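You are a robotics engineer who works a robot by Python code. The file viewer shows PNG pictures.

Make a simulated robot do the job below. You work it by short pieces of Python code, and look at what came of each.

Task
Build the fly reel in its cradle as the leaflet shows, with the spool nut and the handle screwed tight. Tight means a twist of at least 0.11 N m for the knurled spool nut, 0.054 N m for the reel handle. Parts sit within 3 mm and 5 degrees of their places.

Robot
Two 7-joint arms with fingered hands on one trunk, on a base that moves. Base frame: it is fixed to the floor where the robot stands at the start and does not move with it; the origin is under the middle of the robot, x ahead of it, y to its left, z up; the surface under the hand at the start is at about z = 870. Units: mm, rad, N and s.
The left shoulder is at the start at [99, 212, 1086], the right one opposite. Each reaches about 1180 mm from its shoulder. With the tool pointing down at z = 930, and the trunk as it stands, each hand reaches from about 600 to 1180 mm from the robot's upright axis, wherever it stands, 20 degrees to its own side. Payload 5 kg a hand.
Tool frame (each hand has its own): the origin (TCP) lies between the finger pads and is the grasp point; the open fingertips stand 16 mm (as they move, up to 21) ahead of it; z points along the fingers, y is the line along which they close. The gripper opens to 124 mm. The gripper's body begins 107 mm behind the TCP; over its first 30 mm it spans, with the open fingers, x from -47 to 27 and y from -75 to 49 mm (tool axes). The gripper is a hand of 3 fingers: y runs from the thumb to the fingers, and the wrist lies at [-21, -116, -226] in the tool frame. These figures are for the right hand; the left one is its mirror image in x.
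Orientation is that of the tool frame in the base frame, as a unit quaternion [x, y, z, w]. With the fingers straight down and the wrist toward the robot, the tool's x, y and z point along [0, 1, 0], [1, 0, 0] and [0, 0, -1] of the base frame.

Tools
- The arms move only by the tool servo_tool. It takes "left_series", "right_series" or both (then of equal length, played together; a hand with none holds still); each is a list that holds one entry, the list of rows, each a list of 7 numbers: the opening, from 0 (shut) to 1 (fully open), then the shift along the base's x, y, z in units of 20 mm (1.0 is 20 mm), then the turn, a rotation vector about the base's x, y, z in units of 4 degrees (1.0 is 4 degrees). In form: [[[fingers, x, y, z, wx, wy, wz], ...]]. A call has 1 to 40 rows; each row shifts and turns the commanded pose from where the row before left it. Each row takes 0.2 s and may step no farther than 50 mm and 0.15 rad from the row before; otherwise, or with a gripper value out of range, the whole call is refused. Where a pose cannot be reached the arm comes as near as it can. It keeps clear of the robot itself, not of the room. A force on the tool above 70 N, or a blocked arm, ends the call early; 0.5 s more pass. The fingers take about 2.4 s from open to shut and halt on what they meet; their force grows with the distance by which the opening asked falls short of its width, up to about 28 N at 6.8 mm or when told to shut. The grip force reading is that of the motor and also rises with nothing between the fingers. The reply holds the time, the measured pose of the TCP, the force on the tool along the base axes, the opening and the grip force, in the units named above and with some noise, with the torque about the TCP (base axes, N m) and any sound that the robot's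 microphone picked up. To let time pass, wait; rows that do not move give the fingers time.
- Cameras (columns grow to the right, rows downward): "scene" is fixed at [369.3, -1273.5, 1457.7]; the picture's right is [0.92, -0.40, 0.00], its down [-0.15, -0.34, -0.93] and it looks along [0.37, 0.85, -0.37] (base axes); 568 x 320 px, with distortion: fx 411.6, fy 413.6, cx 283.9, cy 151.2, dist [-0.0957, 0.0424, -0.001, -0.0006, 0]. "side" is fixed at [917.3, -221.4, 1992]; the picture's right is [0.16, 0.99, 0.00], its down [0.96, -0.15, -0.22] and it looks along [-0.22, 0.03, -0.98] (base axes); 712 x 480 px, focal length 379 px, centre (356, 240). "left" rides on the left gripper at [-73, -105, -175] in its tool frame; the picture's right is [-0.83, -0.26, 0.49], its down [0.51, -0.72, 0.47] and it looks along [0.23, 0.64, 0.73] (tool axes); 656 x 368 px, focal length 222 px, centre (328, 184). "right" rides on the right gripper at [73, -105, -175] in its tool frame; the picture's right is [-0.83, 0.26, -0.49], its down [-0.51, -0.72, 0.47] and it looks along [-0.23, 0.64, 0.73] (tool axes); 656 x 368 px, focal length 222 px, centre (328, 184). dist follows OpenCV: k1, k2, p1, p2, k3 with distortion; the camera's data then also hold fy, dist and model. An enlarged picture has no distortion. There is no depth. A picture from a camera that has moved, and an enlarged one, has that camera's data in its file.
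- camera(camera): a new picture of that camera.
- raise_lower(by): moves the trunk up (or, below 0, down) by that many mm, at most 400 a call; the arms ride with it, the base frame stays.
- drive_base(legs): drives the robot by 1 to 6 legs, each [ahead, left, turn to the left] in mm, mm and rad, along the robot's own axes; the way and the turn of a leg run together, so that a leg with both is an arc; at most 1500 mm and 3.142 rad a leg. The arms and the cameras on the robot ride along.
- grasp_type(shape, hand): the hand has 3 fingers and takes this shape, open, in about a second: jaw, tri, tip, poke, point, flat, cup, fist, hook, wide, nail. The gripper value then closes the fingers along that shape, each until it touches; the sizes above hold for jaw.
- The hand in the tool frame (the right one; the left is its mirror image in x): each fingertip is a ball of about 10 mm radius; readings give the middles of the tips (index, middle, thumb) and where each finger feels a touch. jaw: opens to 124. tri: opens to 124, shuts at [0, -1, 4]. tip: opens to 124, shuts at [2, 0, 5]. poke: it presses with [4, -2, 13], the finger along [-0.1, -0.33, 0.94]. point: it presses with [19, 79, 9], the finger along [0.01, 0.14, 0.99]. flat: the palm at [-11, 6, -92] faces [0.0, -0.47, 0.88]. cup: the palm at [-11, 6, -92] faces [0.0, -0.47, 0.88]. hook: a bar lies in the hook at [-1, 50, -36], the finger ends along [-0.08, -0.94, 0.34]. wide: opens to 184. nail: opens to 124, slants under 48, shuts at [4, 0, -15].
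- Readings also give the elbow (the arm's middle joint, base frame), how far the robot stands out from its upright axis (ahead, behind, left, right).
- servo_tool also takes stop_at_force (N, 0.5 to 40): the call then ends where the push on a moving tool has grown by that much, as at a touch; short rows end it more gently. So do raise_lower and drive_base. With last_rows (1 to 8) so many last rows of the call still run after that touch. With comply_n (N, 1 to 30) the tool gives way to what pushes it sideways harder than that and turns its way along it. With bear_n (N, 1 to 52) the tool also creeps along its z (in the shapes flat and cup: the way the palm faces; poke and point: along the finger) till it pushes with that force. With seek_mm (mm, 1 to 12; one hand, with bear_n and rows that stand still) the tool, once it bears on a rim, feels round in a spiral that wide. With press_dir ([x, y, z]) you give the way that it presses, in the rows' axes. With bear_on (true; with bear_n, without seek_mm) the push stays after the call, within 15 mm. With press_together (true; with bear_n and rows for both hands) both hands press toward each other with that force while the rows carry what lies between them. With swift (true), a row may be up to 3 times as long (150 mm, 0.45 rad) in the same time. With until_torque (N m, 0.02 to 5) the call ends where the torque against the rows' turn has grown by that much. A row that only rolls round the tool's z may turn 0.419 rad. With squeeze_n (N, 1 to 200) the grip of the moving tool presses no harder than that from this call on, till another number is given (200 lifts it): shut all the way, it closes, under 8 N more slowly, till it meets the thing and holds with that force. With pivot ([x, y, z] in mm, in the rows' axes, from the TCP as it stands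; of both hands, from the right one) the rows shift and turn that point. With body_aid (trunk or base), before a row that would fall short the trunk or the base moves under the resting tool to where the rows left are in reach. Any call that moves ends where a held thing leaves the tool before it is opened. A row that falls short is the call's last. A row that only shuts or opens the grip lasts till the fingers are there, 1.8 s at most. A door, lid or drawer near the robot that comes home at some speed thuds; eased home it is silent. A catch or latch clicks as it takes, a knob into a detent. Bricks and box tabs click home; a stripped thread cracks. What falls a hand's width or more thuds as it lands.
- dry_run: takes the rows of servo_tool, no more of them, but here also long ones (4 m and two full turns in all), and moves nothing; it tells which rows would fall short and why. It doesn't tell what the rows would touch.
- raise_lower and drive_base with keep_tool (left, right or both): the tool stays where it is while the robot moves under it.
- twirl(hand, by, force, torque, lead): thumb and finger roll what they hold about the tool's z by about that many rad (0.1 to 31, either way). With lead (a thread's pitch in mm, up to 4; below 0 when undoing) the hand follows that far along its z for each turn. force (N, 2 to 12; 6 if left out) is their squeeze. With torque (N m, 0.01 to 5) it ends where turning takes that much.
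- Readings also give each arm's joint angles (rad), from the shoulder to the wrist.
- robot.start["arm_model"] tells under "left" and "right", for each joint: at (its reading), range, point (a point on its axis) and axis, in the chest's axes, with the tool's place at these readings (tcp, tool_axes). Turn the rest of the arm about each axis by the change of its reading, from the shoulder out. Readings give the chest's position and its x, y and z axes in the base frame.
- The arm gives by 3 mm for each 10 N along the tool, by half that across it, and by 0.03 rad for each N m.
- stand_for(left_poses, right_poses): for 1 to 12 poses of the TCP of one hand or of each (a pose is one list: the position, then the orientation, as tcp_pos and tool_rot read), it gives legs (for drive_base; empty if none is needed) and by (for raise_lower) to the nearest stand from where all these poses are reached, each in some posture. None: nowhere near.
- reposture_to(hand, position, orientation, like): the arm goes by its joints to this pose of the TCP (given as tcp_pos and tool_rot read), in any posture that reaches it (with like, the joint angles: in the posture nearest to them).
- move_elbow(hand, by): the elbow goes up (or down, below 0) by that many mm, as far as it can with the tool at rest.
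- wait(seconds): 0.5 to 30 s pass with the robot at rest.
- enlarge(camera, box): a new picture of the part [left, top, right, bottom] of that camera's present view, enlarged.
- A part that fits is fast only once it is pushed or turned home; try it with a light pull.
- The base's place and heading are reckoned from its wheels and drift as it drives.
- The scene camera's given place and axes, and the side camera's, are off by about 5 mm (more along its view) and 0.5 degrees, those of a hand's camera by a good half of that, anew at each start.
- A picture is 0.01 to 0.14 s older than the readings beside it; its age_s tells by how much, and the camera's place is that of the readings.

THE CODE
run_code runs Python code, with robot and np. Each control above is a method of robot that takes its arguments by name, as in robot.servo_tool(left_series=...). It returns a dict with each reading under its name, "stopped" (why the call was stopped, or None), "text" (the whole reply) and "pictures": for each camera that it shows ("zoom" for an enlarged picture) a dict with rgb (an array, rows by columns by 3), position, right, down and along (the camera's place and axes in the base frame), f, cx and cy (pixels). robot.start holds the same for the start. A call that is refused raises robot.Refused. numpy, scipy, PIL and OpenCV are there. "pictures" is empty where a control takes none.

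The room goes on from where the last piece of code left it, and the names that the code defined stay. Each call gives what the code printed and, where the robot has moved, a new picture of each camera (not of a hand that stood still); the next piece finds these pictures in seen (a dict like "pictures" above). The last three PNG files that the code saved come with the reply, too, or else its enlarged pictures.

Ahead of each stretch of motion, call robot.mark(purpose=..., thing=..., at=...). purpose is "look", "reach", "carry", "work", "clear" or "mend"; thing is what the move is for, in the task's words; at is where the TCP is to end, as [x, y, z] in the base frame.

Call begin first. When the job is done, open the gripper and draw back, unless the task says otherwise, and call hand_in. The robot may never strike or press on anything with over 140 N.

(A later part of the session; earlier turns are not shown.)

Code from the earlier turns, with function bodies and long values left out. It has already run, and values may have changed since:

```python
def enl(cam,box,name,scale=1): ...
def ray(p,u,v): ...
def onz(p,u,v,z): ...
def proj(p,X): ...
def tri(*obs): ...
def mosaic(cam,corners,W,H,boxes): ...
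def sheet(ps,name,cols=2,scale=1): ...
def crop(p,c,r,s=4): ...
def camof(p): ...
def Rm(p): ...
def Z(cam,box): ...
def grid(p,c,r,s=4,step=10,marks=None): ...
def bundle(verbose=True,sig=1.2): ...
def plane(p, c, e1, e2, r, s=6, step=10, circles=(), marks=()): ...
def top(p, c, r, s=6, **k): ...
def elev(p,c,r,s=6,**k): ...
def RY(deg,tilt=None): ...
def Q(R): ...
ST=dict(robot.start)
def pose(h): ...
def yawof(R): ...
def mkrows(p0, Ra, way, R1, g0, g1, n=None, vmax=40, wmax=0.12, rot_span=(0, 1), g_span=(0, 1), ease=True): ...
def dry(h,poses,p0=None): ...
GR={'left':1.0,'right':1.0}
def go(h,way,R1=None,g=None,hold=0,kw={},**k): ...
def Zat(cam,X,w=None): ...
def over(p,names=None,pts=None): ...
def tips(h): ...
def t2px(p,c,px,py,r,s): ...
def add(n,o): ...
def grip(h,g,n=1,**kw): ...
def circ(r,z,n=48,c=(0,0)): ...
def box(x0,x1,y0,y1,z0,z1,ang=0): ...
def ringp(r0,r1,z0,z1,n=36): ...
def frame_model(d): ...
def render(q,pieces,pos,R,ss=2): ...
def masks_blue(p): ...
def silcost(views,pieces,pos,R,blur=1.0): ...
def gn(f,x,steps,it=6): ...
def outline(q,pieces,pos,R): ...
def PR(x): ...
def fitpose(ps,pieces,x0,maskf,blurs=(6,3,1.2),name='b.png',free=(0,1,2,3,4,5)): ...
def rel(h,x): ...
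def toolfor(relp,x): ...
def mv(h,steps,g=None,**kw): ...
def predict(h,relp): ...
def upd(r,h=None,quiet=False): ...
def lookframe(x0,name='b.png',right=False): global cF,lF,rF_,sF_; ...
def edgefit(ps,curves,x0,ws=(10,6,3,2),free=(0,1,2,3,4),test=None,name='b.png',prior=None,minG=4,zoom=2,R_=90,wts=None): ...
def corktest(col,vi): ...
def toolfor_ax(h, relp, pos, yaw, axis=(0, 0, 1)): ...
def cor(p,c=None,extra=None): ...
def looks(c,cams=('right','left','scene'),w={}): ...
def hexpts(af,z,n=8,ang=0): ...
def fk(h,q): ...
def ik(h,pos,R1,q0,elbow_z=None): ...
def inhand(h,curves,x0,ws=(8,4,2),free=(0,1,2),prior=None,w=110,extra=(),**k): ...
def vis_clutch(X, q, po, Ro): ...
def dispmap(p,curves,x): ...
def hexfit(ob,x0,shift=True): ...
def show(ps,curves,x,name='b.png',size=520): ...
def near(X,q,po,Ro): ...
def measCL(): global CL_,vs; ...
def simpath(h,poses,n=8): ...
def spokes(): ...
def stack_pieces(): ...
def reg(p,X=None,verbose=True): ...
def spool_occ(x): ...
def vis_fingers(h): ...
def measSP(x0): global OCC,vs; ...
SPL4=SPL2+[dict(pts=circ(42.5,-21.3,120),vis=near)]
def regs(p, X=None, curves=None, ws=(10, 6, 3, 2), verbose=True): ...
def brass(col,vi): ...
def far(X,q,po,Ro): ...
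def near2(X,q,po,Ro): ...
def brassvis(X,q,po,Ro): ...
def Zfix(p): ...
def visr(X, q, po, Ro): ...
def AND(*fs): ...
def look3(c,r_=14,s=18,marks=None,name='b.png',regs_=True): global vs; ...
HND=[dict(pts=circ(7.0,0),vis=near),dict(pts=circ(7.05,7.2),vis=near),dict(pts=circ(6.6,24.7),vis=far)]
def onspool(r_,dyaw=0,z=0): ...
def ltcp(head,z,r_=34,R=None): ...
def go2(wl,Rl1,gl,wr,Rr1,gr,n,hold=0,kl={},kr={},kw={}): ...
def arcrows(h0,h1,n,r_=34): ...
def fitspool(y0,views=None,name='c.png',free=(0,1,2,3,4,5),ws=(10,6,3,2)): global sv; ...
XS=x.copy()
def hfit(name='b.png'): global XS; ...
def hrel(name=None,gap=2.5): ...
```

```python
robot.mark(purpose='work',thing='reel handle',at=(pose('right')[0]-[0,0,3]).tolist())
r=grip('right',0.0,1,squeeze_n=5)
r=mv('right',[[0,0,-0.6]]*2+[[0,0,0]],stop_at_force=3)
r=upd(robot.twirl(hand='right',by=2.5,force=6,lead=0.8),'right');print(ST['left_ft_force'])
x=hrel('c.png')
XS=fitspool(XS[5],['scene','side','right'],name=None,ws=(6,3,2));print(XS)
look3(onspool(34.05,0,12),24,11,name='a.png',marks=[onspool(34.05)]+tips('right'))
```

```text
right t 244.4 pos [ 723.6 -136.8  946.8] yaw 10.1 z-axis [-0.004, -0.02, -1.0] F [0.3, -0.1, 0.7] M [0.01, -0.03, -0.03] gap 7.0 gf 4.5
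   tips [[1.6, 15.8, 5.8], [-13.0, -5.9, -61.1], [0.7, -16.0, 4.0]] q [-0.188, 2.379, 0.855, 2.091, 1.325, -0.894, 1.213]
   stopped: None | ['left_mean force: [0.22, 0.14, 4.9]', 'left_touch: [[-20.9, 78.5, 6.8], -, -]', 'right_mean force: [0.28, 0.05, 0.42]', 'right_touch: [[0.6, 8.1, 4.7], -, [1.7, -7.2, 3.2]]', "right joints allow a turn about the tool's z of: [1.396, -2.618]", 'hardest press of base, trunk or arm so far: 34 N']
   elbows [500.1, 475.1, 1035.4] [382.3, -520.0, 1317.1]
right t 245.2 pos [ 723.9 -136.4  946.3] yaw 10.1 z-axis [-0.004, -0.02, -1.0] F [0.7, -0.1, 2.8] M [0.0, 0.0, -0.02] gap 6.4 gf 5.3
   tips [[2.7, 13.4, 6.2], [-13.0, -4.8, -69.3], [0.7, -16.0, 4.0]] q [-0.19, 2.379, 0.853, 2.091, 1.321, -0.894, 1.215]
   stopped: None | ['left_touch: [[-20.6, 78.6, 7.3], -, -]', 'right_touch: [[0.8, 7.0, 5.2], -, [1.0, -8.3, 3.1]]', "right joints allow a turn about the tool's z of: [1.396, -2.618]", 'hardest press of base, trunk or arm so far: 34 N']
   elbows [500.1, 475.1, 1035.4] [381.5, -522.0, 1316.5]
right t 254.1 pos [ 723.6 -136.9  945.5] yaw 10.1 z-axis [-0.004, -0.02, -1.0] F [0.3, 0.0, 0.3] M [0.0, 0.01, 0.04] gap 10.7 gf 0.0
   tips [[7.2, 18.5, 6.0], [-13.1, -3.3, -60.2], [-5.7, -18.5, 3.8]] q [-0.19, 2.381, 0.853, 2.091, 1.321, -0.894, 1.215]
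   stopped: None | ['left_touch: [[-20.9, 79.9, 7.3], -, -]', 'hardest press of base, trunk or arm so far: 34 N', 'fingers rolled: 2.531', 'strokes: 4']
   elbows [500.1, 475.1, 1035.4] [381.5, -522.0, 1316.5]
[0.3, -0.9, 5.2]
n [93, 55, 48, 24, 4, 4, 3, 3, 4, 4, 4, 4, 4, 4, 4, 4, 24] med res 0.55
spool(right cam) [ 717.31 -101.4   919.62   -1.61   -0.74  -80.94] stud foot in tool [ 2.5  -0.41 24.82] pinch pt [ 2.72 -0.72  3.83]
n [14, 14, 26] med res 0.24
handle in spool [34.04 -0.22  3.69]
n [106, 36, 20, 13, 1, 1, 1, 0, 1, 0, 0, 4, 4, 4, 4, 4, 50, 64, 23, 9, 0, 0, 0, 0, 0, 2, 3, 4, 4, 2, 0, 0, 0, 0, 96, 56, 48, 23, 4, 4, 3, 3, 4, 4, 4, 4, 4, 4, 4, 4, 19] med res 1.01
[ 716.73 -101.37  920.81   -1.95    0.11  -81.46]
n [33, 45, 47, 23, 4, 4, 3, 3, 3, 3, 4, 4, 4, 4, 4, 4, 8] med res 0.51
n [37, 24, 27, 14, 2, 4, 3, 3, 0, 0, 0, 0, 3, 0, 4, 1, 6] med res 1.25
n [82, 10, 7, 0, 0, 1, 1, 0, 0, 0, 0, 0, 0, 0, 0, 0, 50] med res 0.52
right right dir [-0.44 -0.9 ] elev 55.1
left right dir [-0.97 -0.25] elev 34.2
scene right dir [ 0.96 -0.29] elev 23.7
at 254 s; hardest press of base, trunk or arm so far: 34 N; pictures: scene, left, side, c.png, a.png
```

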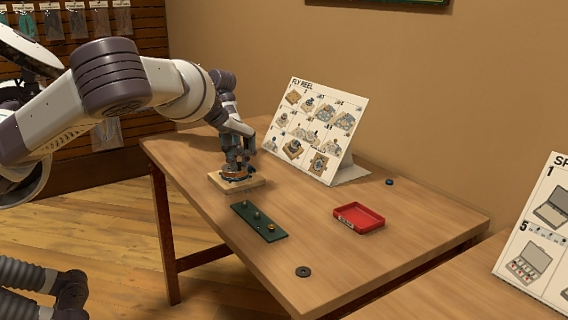

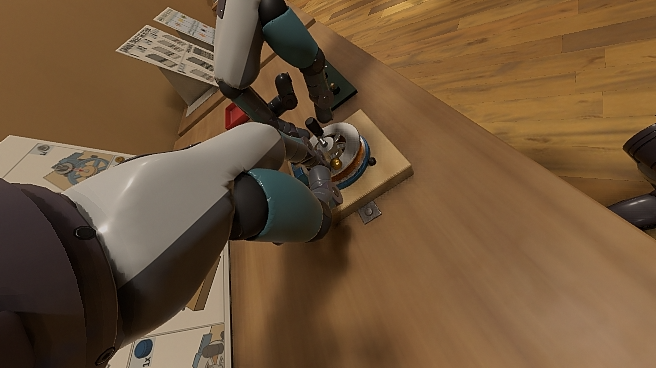

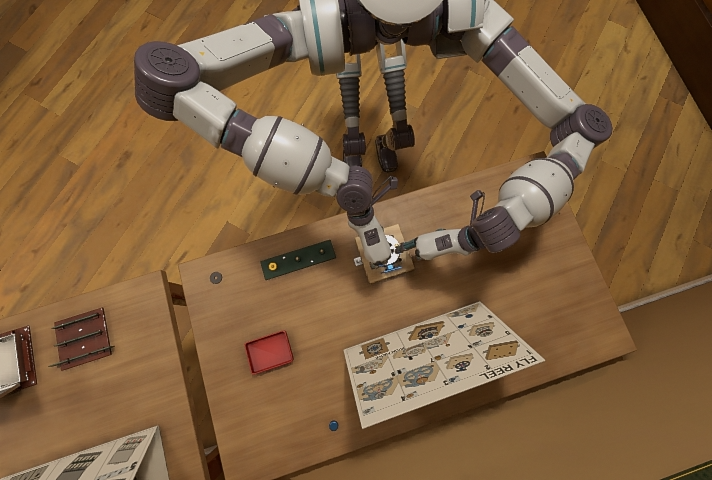

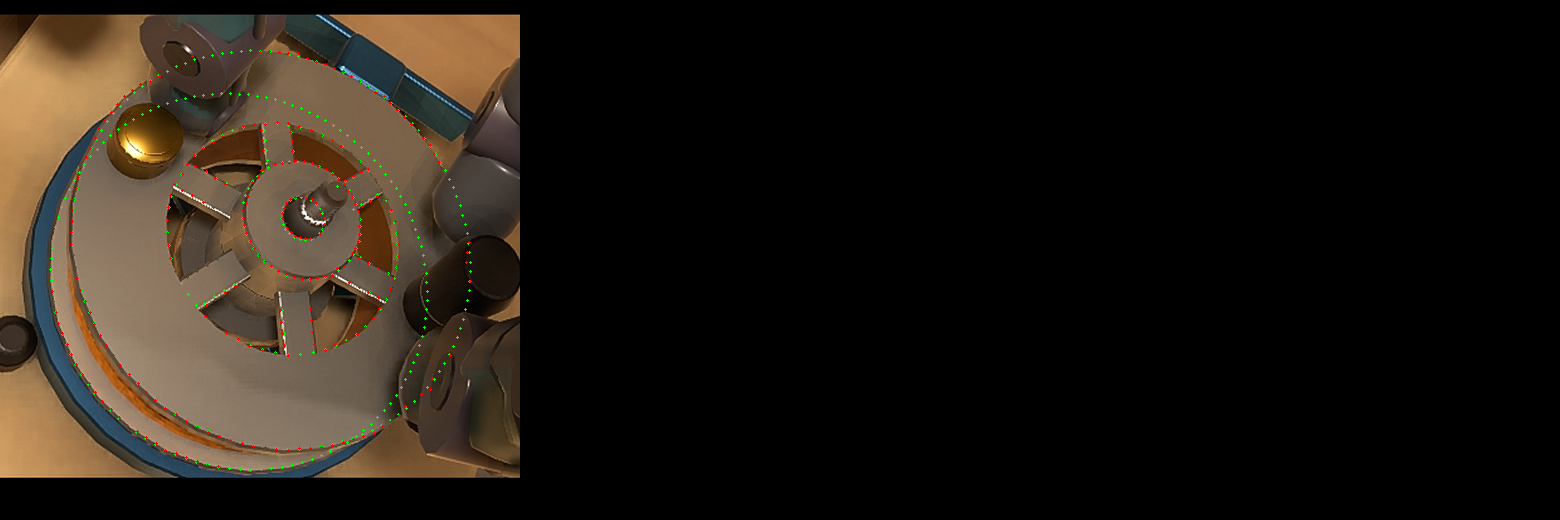

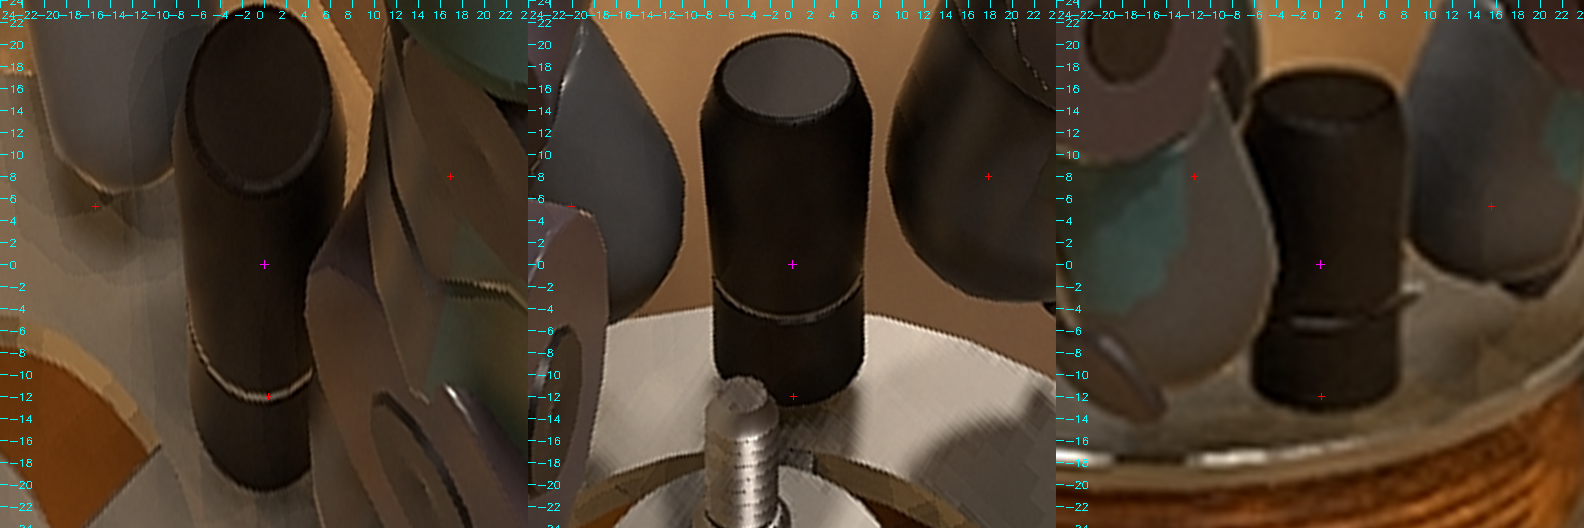

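```python
GR['right']=0.13
r=mv('right',[[-0.3,1.2,0],[0,0,0]])
x=hrel('c.png')
```

```text
right t 254.9 pos [ 723.4 -135.5  945.5] yaw 10.1 z-axis [-0.005, -0.019, -1.0] F [0.6, 0.6, -0.3] M [0.04, 0.0, 0.0] gap 16.7 gf 0.0
   tips [[1.8, 18.2, 5.1], [-12.3, -4.1, -56.9], [-0.5, -18.5, 3.2]] q [-0.19, 2.382, 0.855, 2.091, 1.323, -0.894, 1.216]
   stopped: None | ['left_touch: [[-22.0, 80.4, 7.3], -, -]', "right joints allow a turn about the tool's z of: [1.222, -2.618]", 'hardest press of base, trunk or arm so far: 34 N']
   elbows [500.1, 475.1, 1035.4] [381.5, -522.0, 1316.5]
n [97, 55, 48, 22, 4, 4, 3, 3, 4, 4, 4, 4, 4, 4, 4, 4, 24] med res 0.55
spool(right cam) [ 717.3  -101.01  919.97   -1.57   -0.6   -80.91] stud foot in tool [ 1.43 -0.34 24.53] pinch pt [ 1.67 -0.64  3.54]
n [11, 10, 26] med res 0.37
handle in spool [34.11 -0.06  3.6 ]
at 255 s; hardest press of base, trunk or arm so far: 34 N; pictures: scene, left, side, c.png
```

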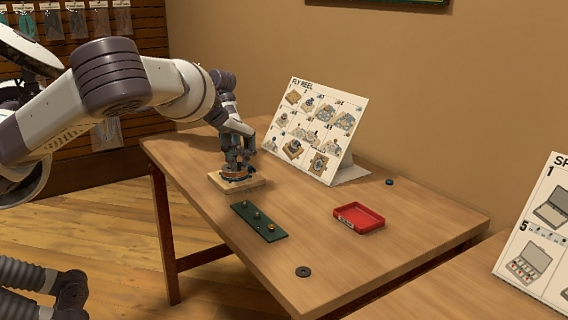

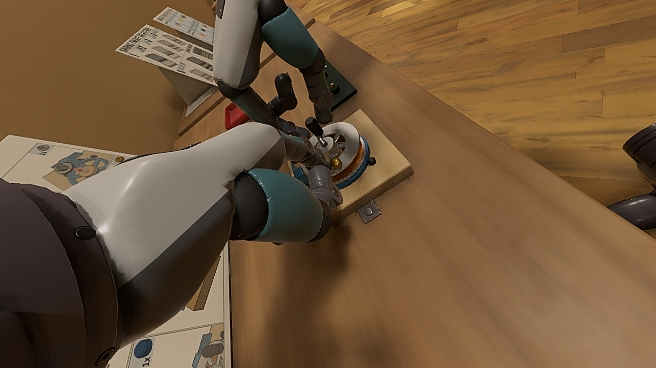

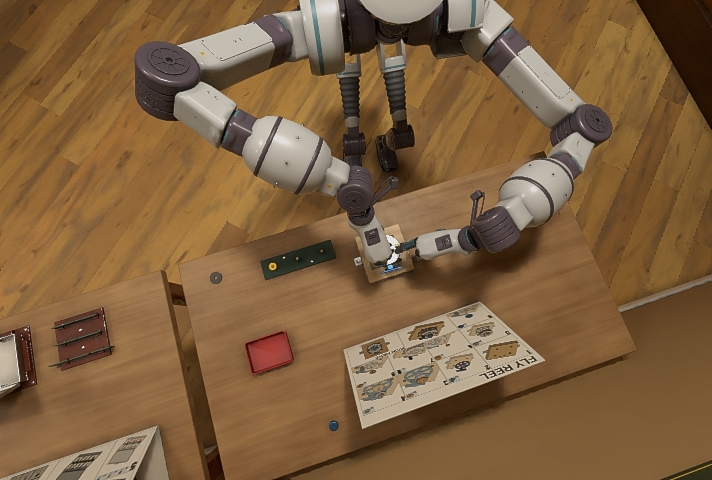

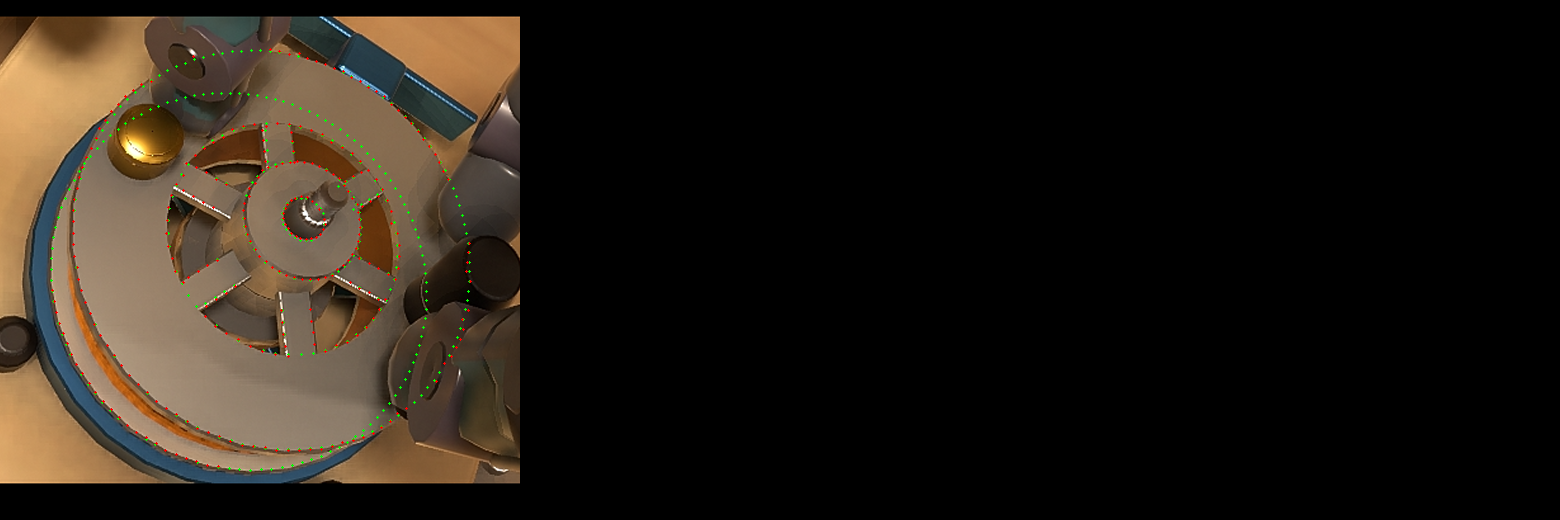

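```python
hp0=Zat('scene',onspool(34.05,0,8),40)
r=upd(robot.twirl(hand='right',by=6.3,force=6,lead=0.8),'right');print(ST['left_ft_force'])
x=hrel('c.png')
hp1=Zat('scene',onspool(34.05,0,8),40)
c=onspool(34.05,0,8)
sheet([elev(hp0,c,22,16,step=2),elev(hp1,c,22,16,step=2)],'a.png')
```

```text
right t 275.6 pos [ 724.3 -134.5  944.6] yaw 10.1 z-axis [-0.004, -0.02, -1.0] F [0.3, -0.2, -0.1] M [0.0, 0.01, -0.02] gap 15.7 gf 0.2
   tips [[8.0, 17.8, 5.2], [-12.6, -3.5, -59.5], [-5.9, -18.8, 4.0]] q [-0.192, 2.382, 0.853, 2.091, 1.319, -0.892, 1.22]
   stopped: None | ['left_mean force: [0.09, -0.4, 4.85]', 'left_touch: [[-21.5, 80.1, 7.6], -, -]', 'right_mean force: [-0.17, 0.14, 0.2]', 'hardest press of base, trunk or arm so far: 34 N', 'fingers rolled: 6.318', 'strokes: 9']
   elbows [500.1, 475.1, 1035.4] [383.5, -518.3, 1316.4]
[1.1, -0.1, 4.8]
n [95, 54, 48, 24, 4, 4, 3, 4, 4, 4, 4, 4, 4, 4, 4, 4, 24] med res 0.54
spool(right cam) [ 716.64 -102.11  919.81   -1.79   -0.72  -80.32] stud foot in tool [-0.35 -1.94 23.7 ] pinch pt [-0.06 -2.24  2.7 ]
n [17, 17, 26] med res 0.28
handle in spool [34.08 -0.14  2.06]
at 276 s; hardest press of base, trunk or arm so far: 34 N; pictures: scene, side, c.png, a.png
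```

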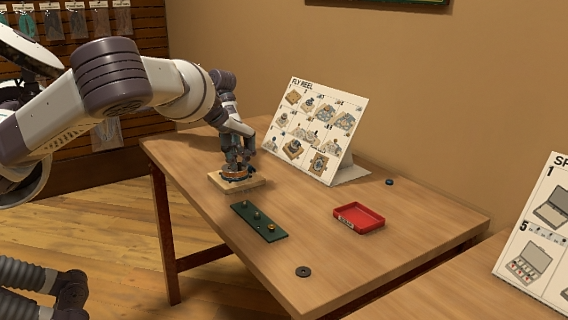

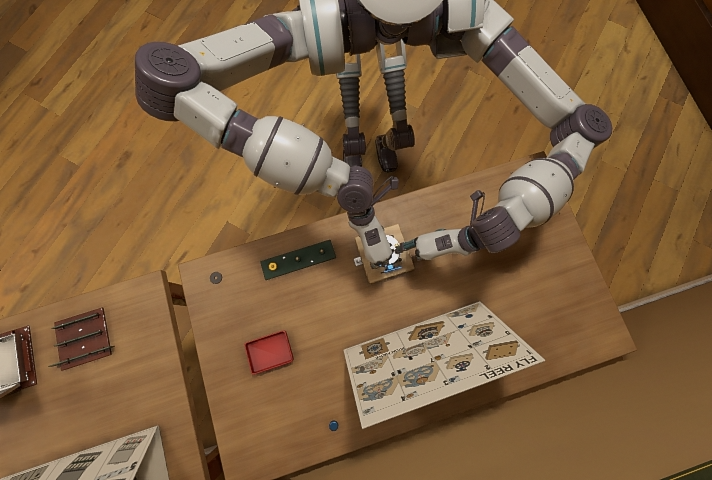

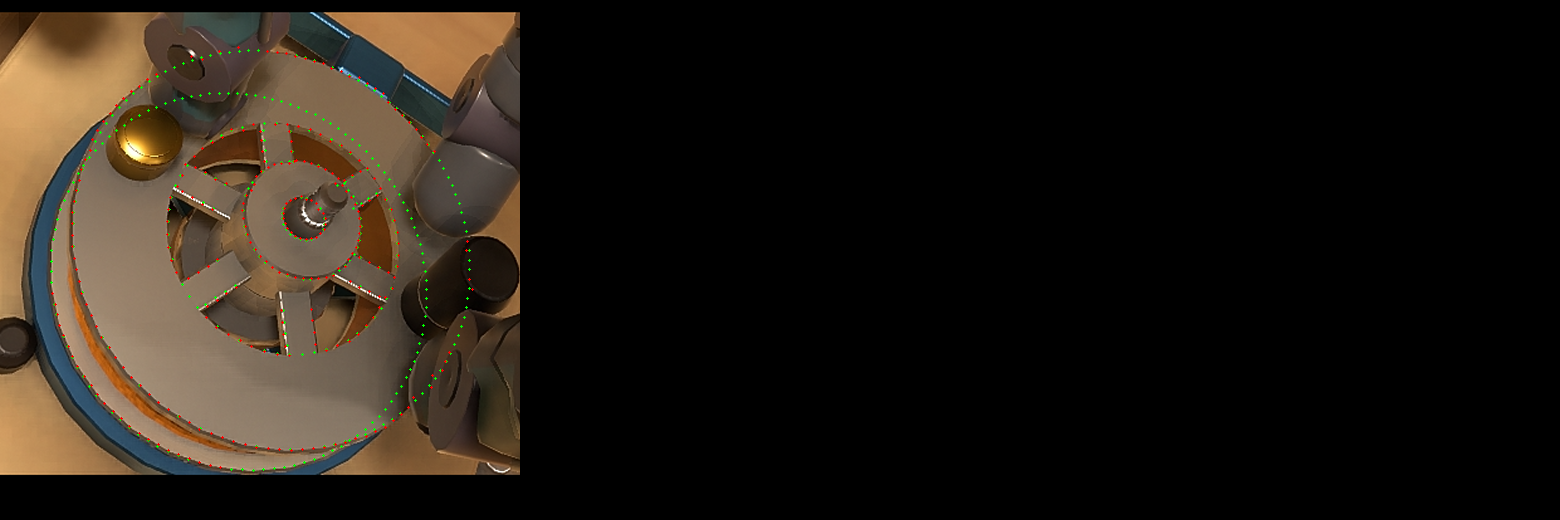

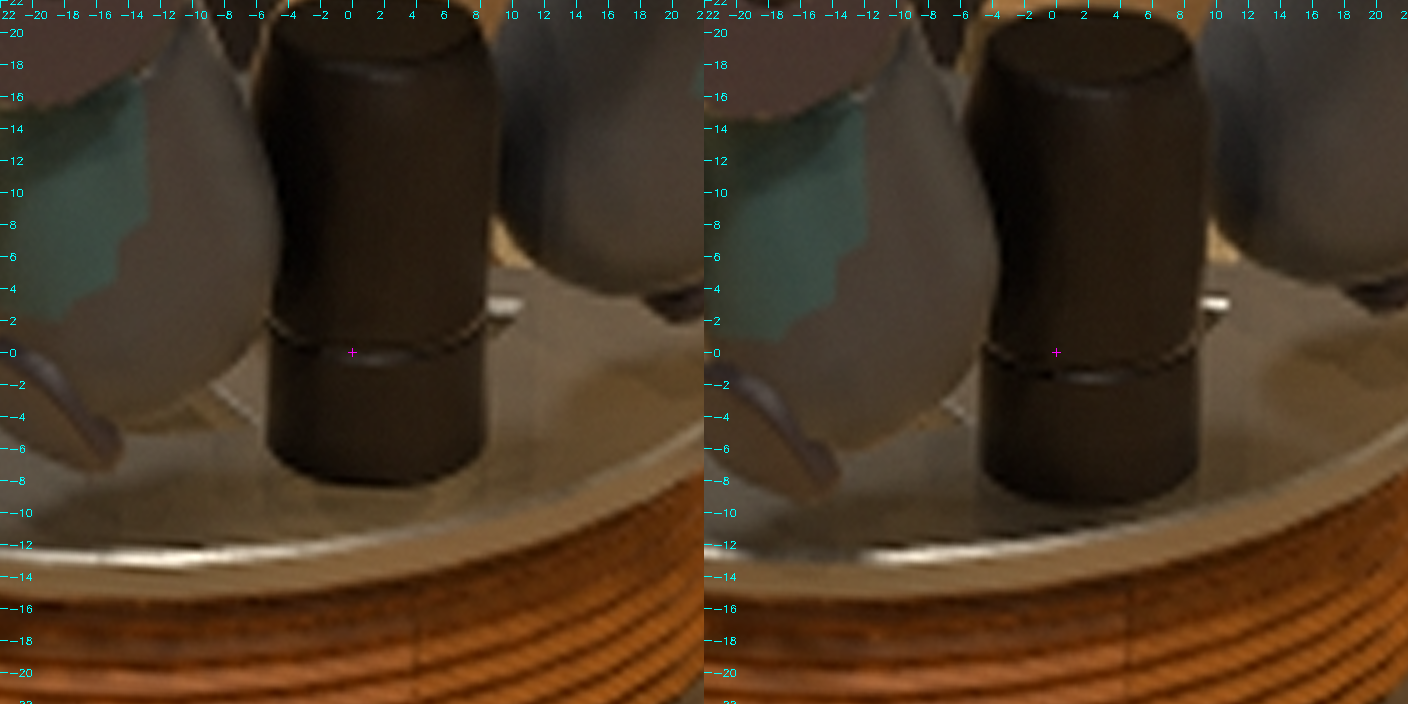

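```python
q=robot.camera(camera='scene');print([k for k in q.keys()]);print(q['text'][:600])
```

```text
['stopped', 'text', 'taken', 'pictures']
taken
at 276 s; hardest press of base, trunk or arm so far: 34 N; pictures: none, as the robot has not moved
```

```python
r=upd(robot.twirl(hand='right',by=7.0,force=6,lead=1.0),'right');print(ST['left_ft_force'])
x=hrel('c.png')
hp2=Zat('scene',onspool(34.05,0,8),40)
sheet([elev(hp1,c,22,16,step=2),elev(hp2,c,22,16,step=2)],'a.png')
```

```text
right t 282.5 pos [ 724.4 -134.4  944.6] yaw 10.1 z-axis [-0.004, -0.02, -1.0] F [0.6, -0.5, 0.2] M [0.01, 0.01, 0.0] gap 22.0 gf 0.1
   tips [[2.4, 20.6, 5.3], [-12.3, -4.2, -58.5], [1.2, -19.2, 2.7]] q [-0.192, 2.382, 0.853, 2.091, 1.319, -0.892, 1.218]
   stopped: it turns too hard, or the strokes slip, at about 0.07 N m | ['left_mean force: [0.16, 0.25, 4.87]', 'left_touch: [[-21.3, 79.9, 7.5], -, -]', 'right_mean force: [-0.49, -0.36, -0.11]', 'hardest press of base, trunk or arm so far: 34 N', 'fingers rolled: 1.239', 'strokes: 2', 'stopped: it turns too hard, or the strokes slip, at about 0.07 N m']
   elbows [500.1, 475.1, 1035.4] [383.5, -518.3, 1316.4]
[0.9, 0.2, 4.0]
n [103, 54, 48, 23, 4, 4, 3, 4, 4, 4, 4, 4, 4, 4, 4, 4, 24] med res 0.54
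spool(right cam) [ 716.8  -102.09  919.69   -1.52   -0.79  -80.79] stud foot in tool [-0.42 -2.18 23.97] pinch pt [-0.23 -2.52  2.98]
n [8, 11, 26] med res 0.26
handle in spool [34.07 -0.03  2.07]
at 282 s; hardest press of base, trunk or arm so far: 34 N; pictures: scene, right, side, c.png, a.png
```

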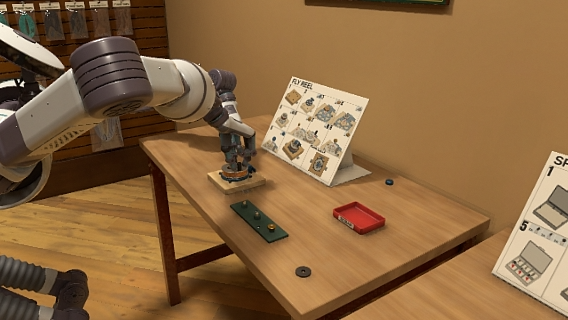

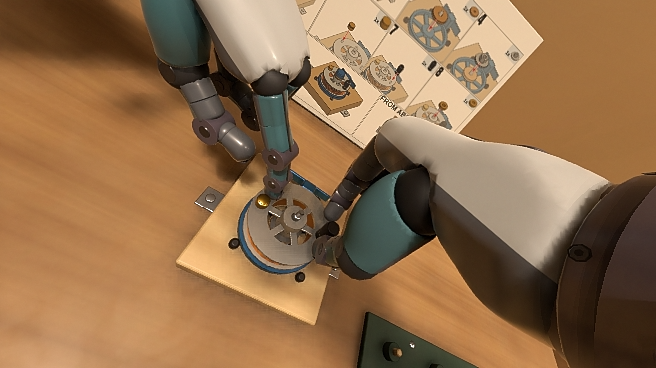

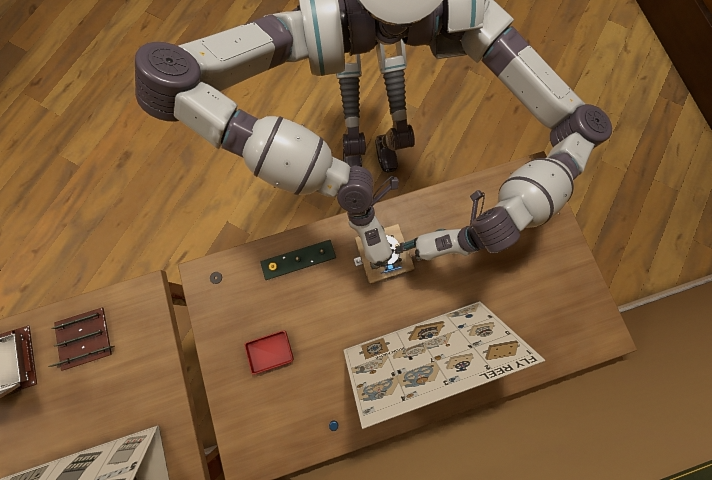

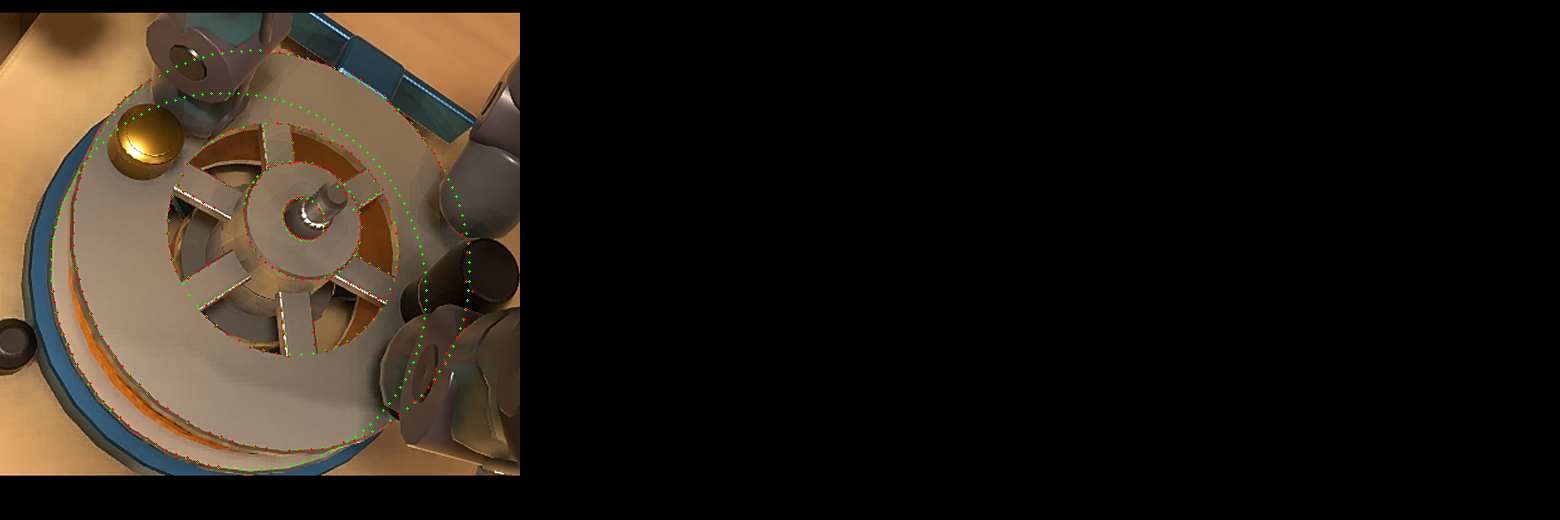

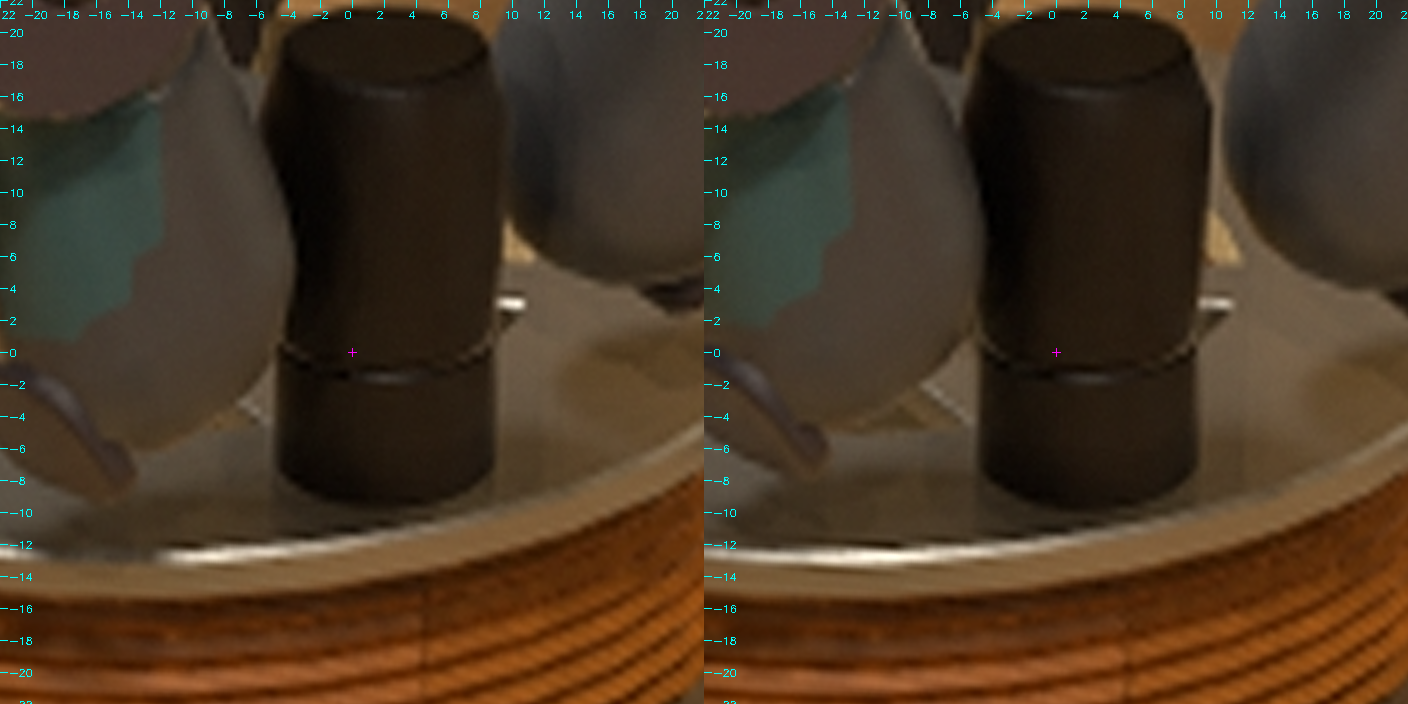

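```python
print([(np.hypot(*cv['pts'][0,:2]).round(2),cv['pts'][0,2].round(2)) for cv in SPL4])
hb=onspool(34.05,0,2)
a=Zat('left',hb);b=Zat('scene',hb,24);c_=Zat('right',hb+[0,3,0])
sheet([crop(a,proj(cor(a),hb),70,4),crop(b,proj(cor(b),hb),140,2),crop(c_,proj(cor(c_),hb),90,3)],'a.png',cols=3)
XS=fitspool(XS[5],['scene','right'],name=None,ws=(6,3,2));print(XS)
# each view alone: spool, then handle height on the stud axis
for cam,w in (('scene',60),('left',120),('right',170)):
    v=Zat(cam,XS[:3]+[0,-8,5],w)
    xs=edgefit([v],SPL4,XS,ws=(10,6,3,2),free=(0,1,2,3,4,5),name=None,prior=(XS,[3,3,3,0.3,0.3,1]))
    po,Ro=PR(xs);b=po+Ro@np.array([34.05,0,0])
    xh=edgefit([v],HND,np.r_[b+Ro@[0,0,0.7],xs[3:5],0],ws=(5,3,2),free=(0,1,2),name='h_%s.png'%cam if cam!='right' else None,prior=(np.r_[b+Ro@[0,0,0.7],xs[3:5],0],[0.1,0.1,5,1,1,1]))
    print(cam,xs,'handle in spool',Ro.T@(xh[:3]-po))
```

```text
[(np.float64(42.5), np.float64(0.0)), (np.float64(24.8), np.float64(0.0)), (np.float64(12.5), np.float64(8.4)), (np.float64(4.5), np.float64(8.4)), (np.float64(16.28), np.float64(0.0)), (np.float64(16.28), np.float64(0.0)), (np.float64(16.28), np.float64(0.0)), (np.float64(16.28), np.float64(0.0)), (np.float64(16.28), np.float64(0.0)), (np.float64(16.28), np.float64(0.0)), (np.float64(16.28), np.float64(0.0)), (np.float64(16.28), np.float64(0.0)), (np.float64(16.28), np.float64(0.0)), (np.float64(16.28), np.float64(0.0)), (np.float64(16.28), np.float64(0.0)), (np.float64(16.28), np.float64(0.0)), (np.float64(42.5), np.float64(-21.3))]
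n [90, 31, 18, 8, 3, 2, 0, 0, 0, 1, 1, 4, 3, 4, 4, 2, 50, 100, 52, 47, 24, 4, 4, 3, 4, 4, 4, 4, 4, 4, 4, 4, 4, 19] med res 0.84
[ 716.01 -101.93  921.21   -1.76    0.36  -80.74]
n [102, 42, 19, 7, 3, 3, 1, 1, 0, 1, 1, 2, 4, 4, 4, 3, 50] med res 0.51
n [21, 19, 26] med res 0.75
scene [ 717.45 -104.94  923.32   -1.8     0.13  -80.61] handle in spool [34.03 -0.14  0.91]
n [83, 35, 39, 20, 4, 3, 2, 2, 4, 2, 1, 4, 4, 4, 4, 4, 15] med res 0.91
n [18, 19, 25] med res 0.58
left [717.48 -99.5  925.41  -2.55  -0.7  -76.79] handle in spool [33.47 -2.6   1.19]
n [99, 53, 48, 24, 4, 4, 3, 4, 4, 4, 4, 4, 4, 4, 4, 4, 24] med res 0.51
n [9, 12, 26] med res 0.28
right [ 716.87 -102.1   919.56   -1.7    -0.83  -80.91] handle in spool [34.09  0.    1.98]
at 282 s; hardest press of base, trunk or arm so far: 34 N; pictures: a.png, h_scene.png, h_left.png
```

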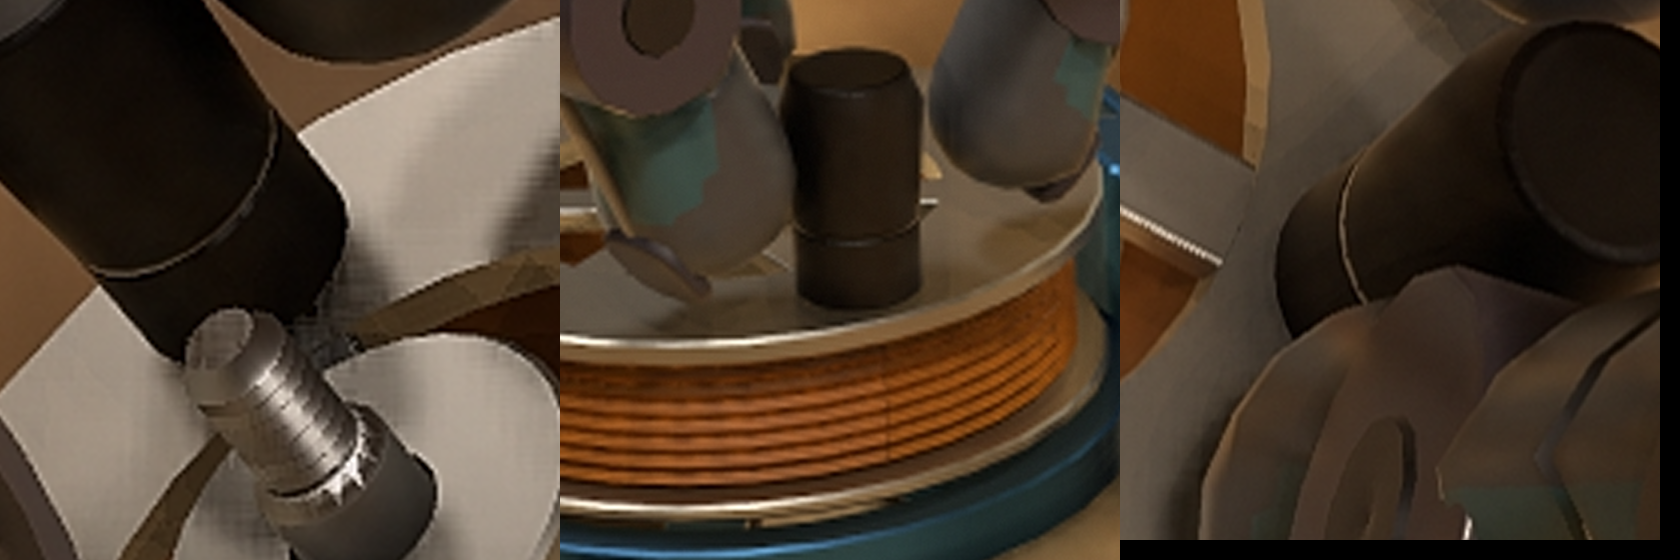

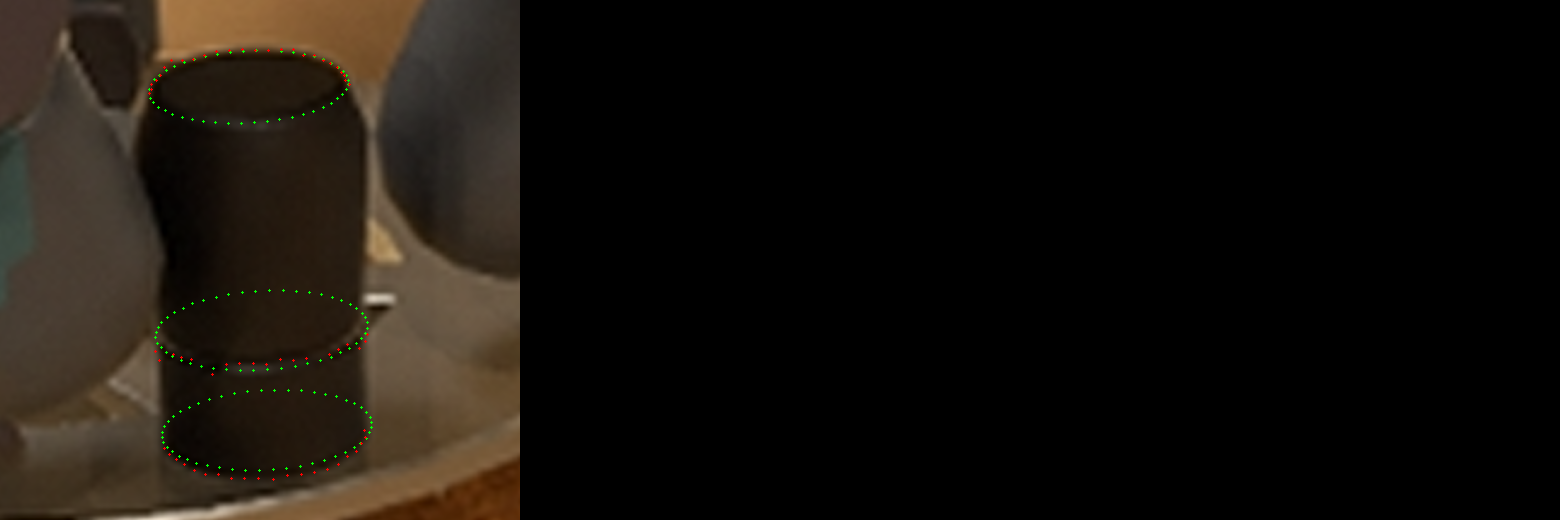

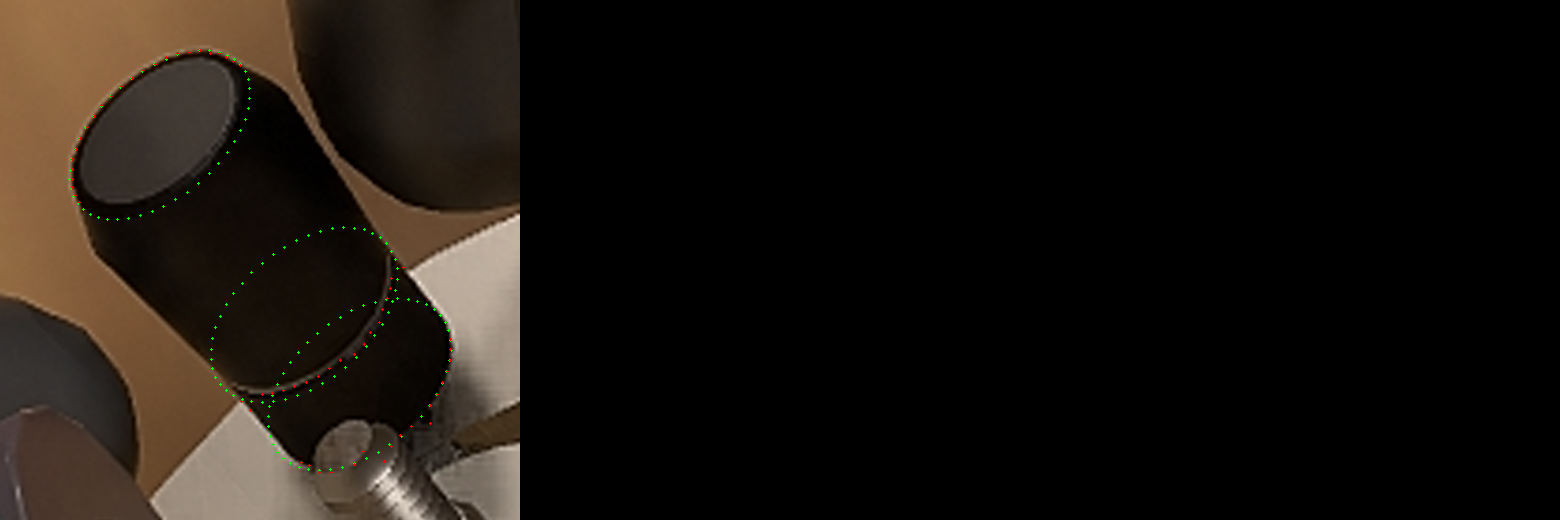

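```python
r=upd(robot.twirl(hand='right',by=1.5,force=8.5,lead=0.8),'right');print(ST['left_ft_force'])
x=hrel('c.png')
hp3=Zat('scene',onspool(34.05,0,8),40)
sheet([elev(hp2,c,22,16,step=2),elev(hp3,c,22,16,step=2)],'a.png')
```

```text
right t 290.2 pos [ 724.8 -135.5  943.8] yaw 10.1 z-axis [-0.004, -0.02, -1.0] F [-0.1, -0.3, -0.5] M [0.03, 0.0, 0.01] gap 19.6 gf 0.0
   tips [[5.4, 19.3, 4.7], [-12.3, -4.6, -60.7], [-3.3, -21.2, 3.6]] q [-0.192, 2.382, 0.853, 2.091, 1.318, -0.892, 1.218]
   stopped: it turns too hard, or the strokes slip, at about 0.10 N m | ['left_mean force: [0.52, 0.74, 5.2]', 'left_touch: [[-22.1, 81.0, 7.6], -, -]', 'right_mean force: [0.05, -0.01, 0.14]', 'hardest press of base, trunk or arm so far: 34 N', 'fingers rolled: 1.257', 'strokes: 2', 'stopped: it turns too hard, or the strokes slip, at about 0.10 N m']
   elbows [499.3, 474.1, 1033.8] [381.7, -521.3, 1313.4]
[-0.1, -1.4, 5.4]
n [93, 48, 45, 23, 4, 4, 2, 3, 1, 3, 4, 4, 4, 4, 4, 4, 22] med res 1.09
spool(right cam) [ 713.27 -103.01  929.49    3.19    2.77  -75.71] stud foot in tool [ 0.44 -3.08 16.57] pinch pt [-1.29 -2.45 -4.35]
n [14, 18, 26] med res 0.56
handle in spool [38.82  5.75 -8.3 ]
at 290 s; hardest press of base, trunk or arm so far: 34 N; pictures: scene, side, c.png, a.png
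```

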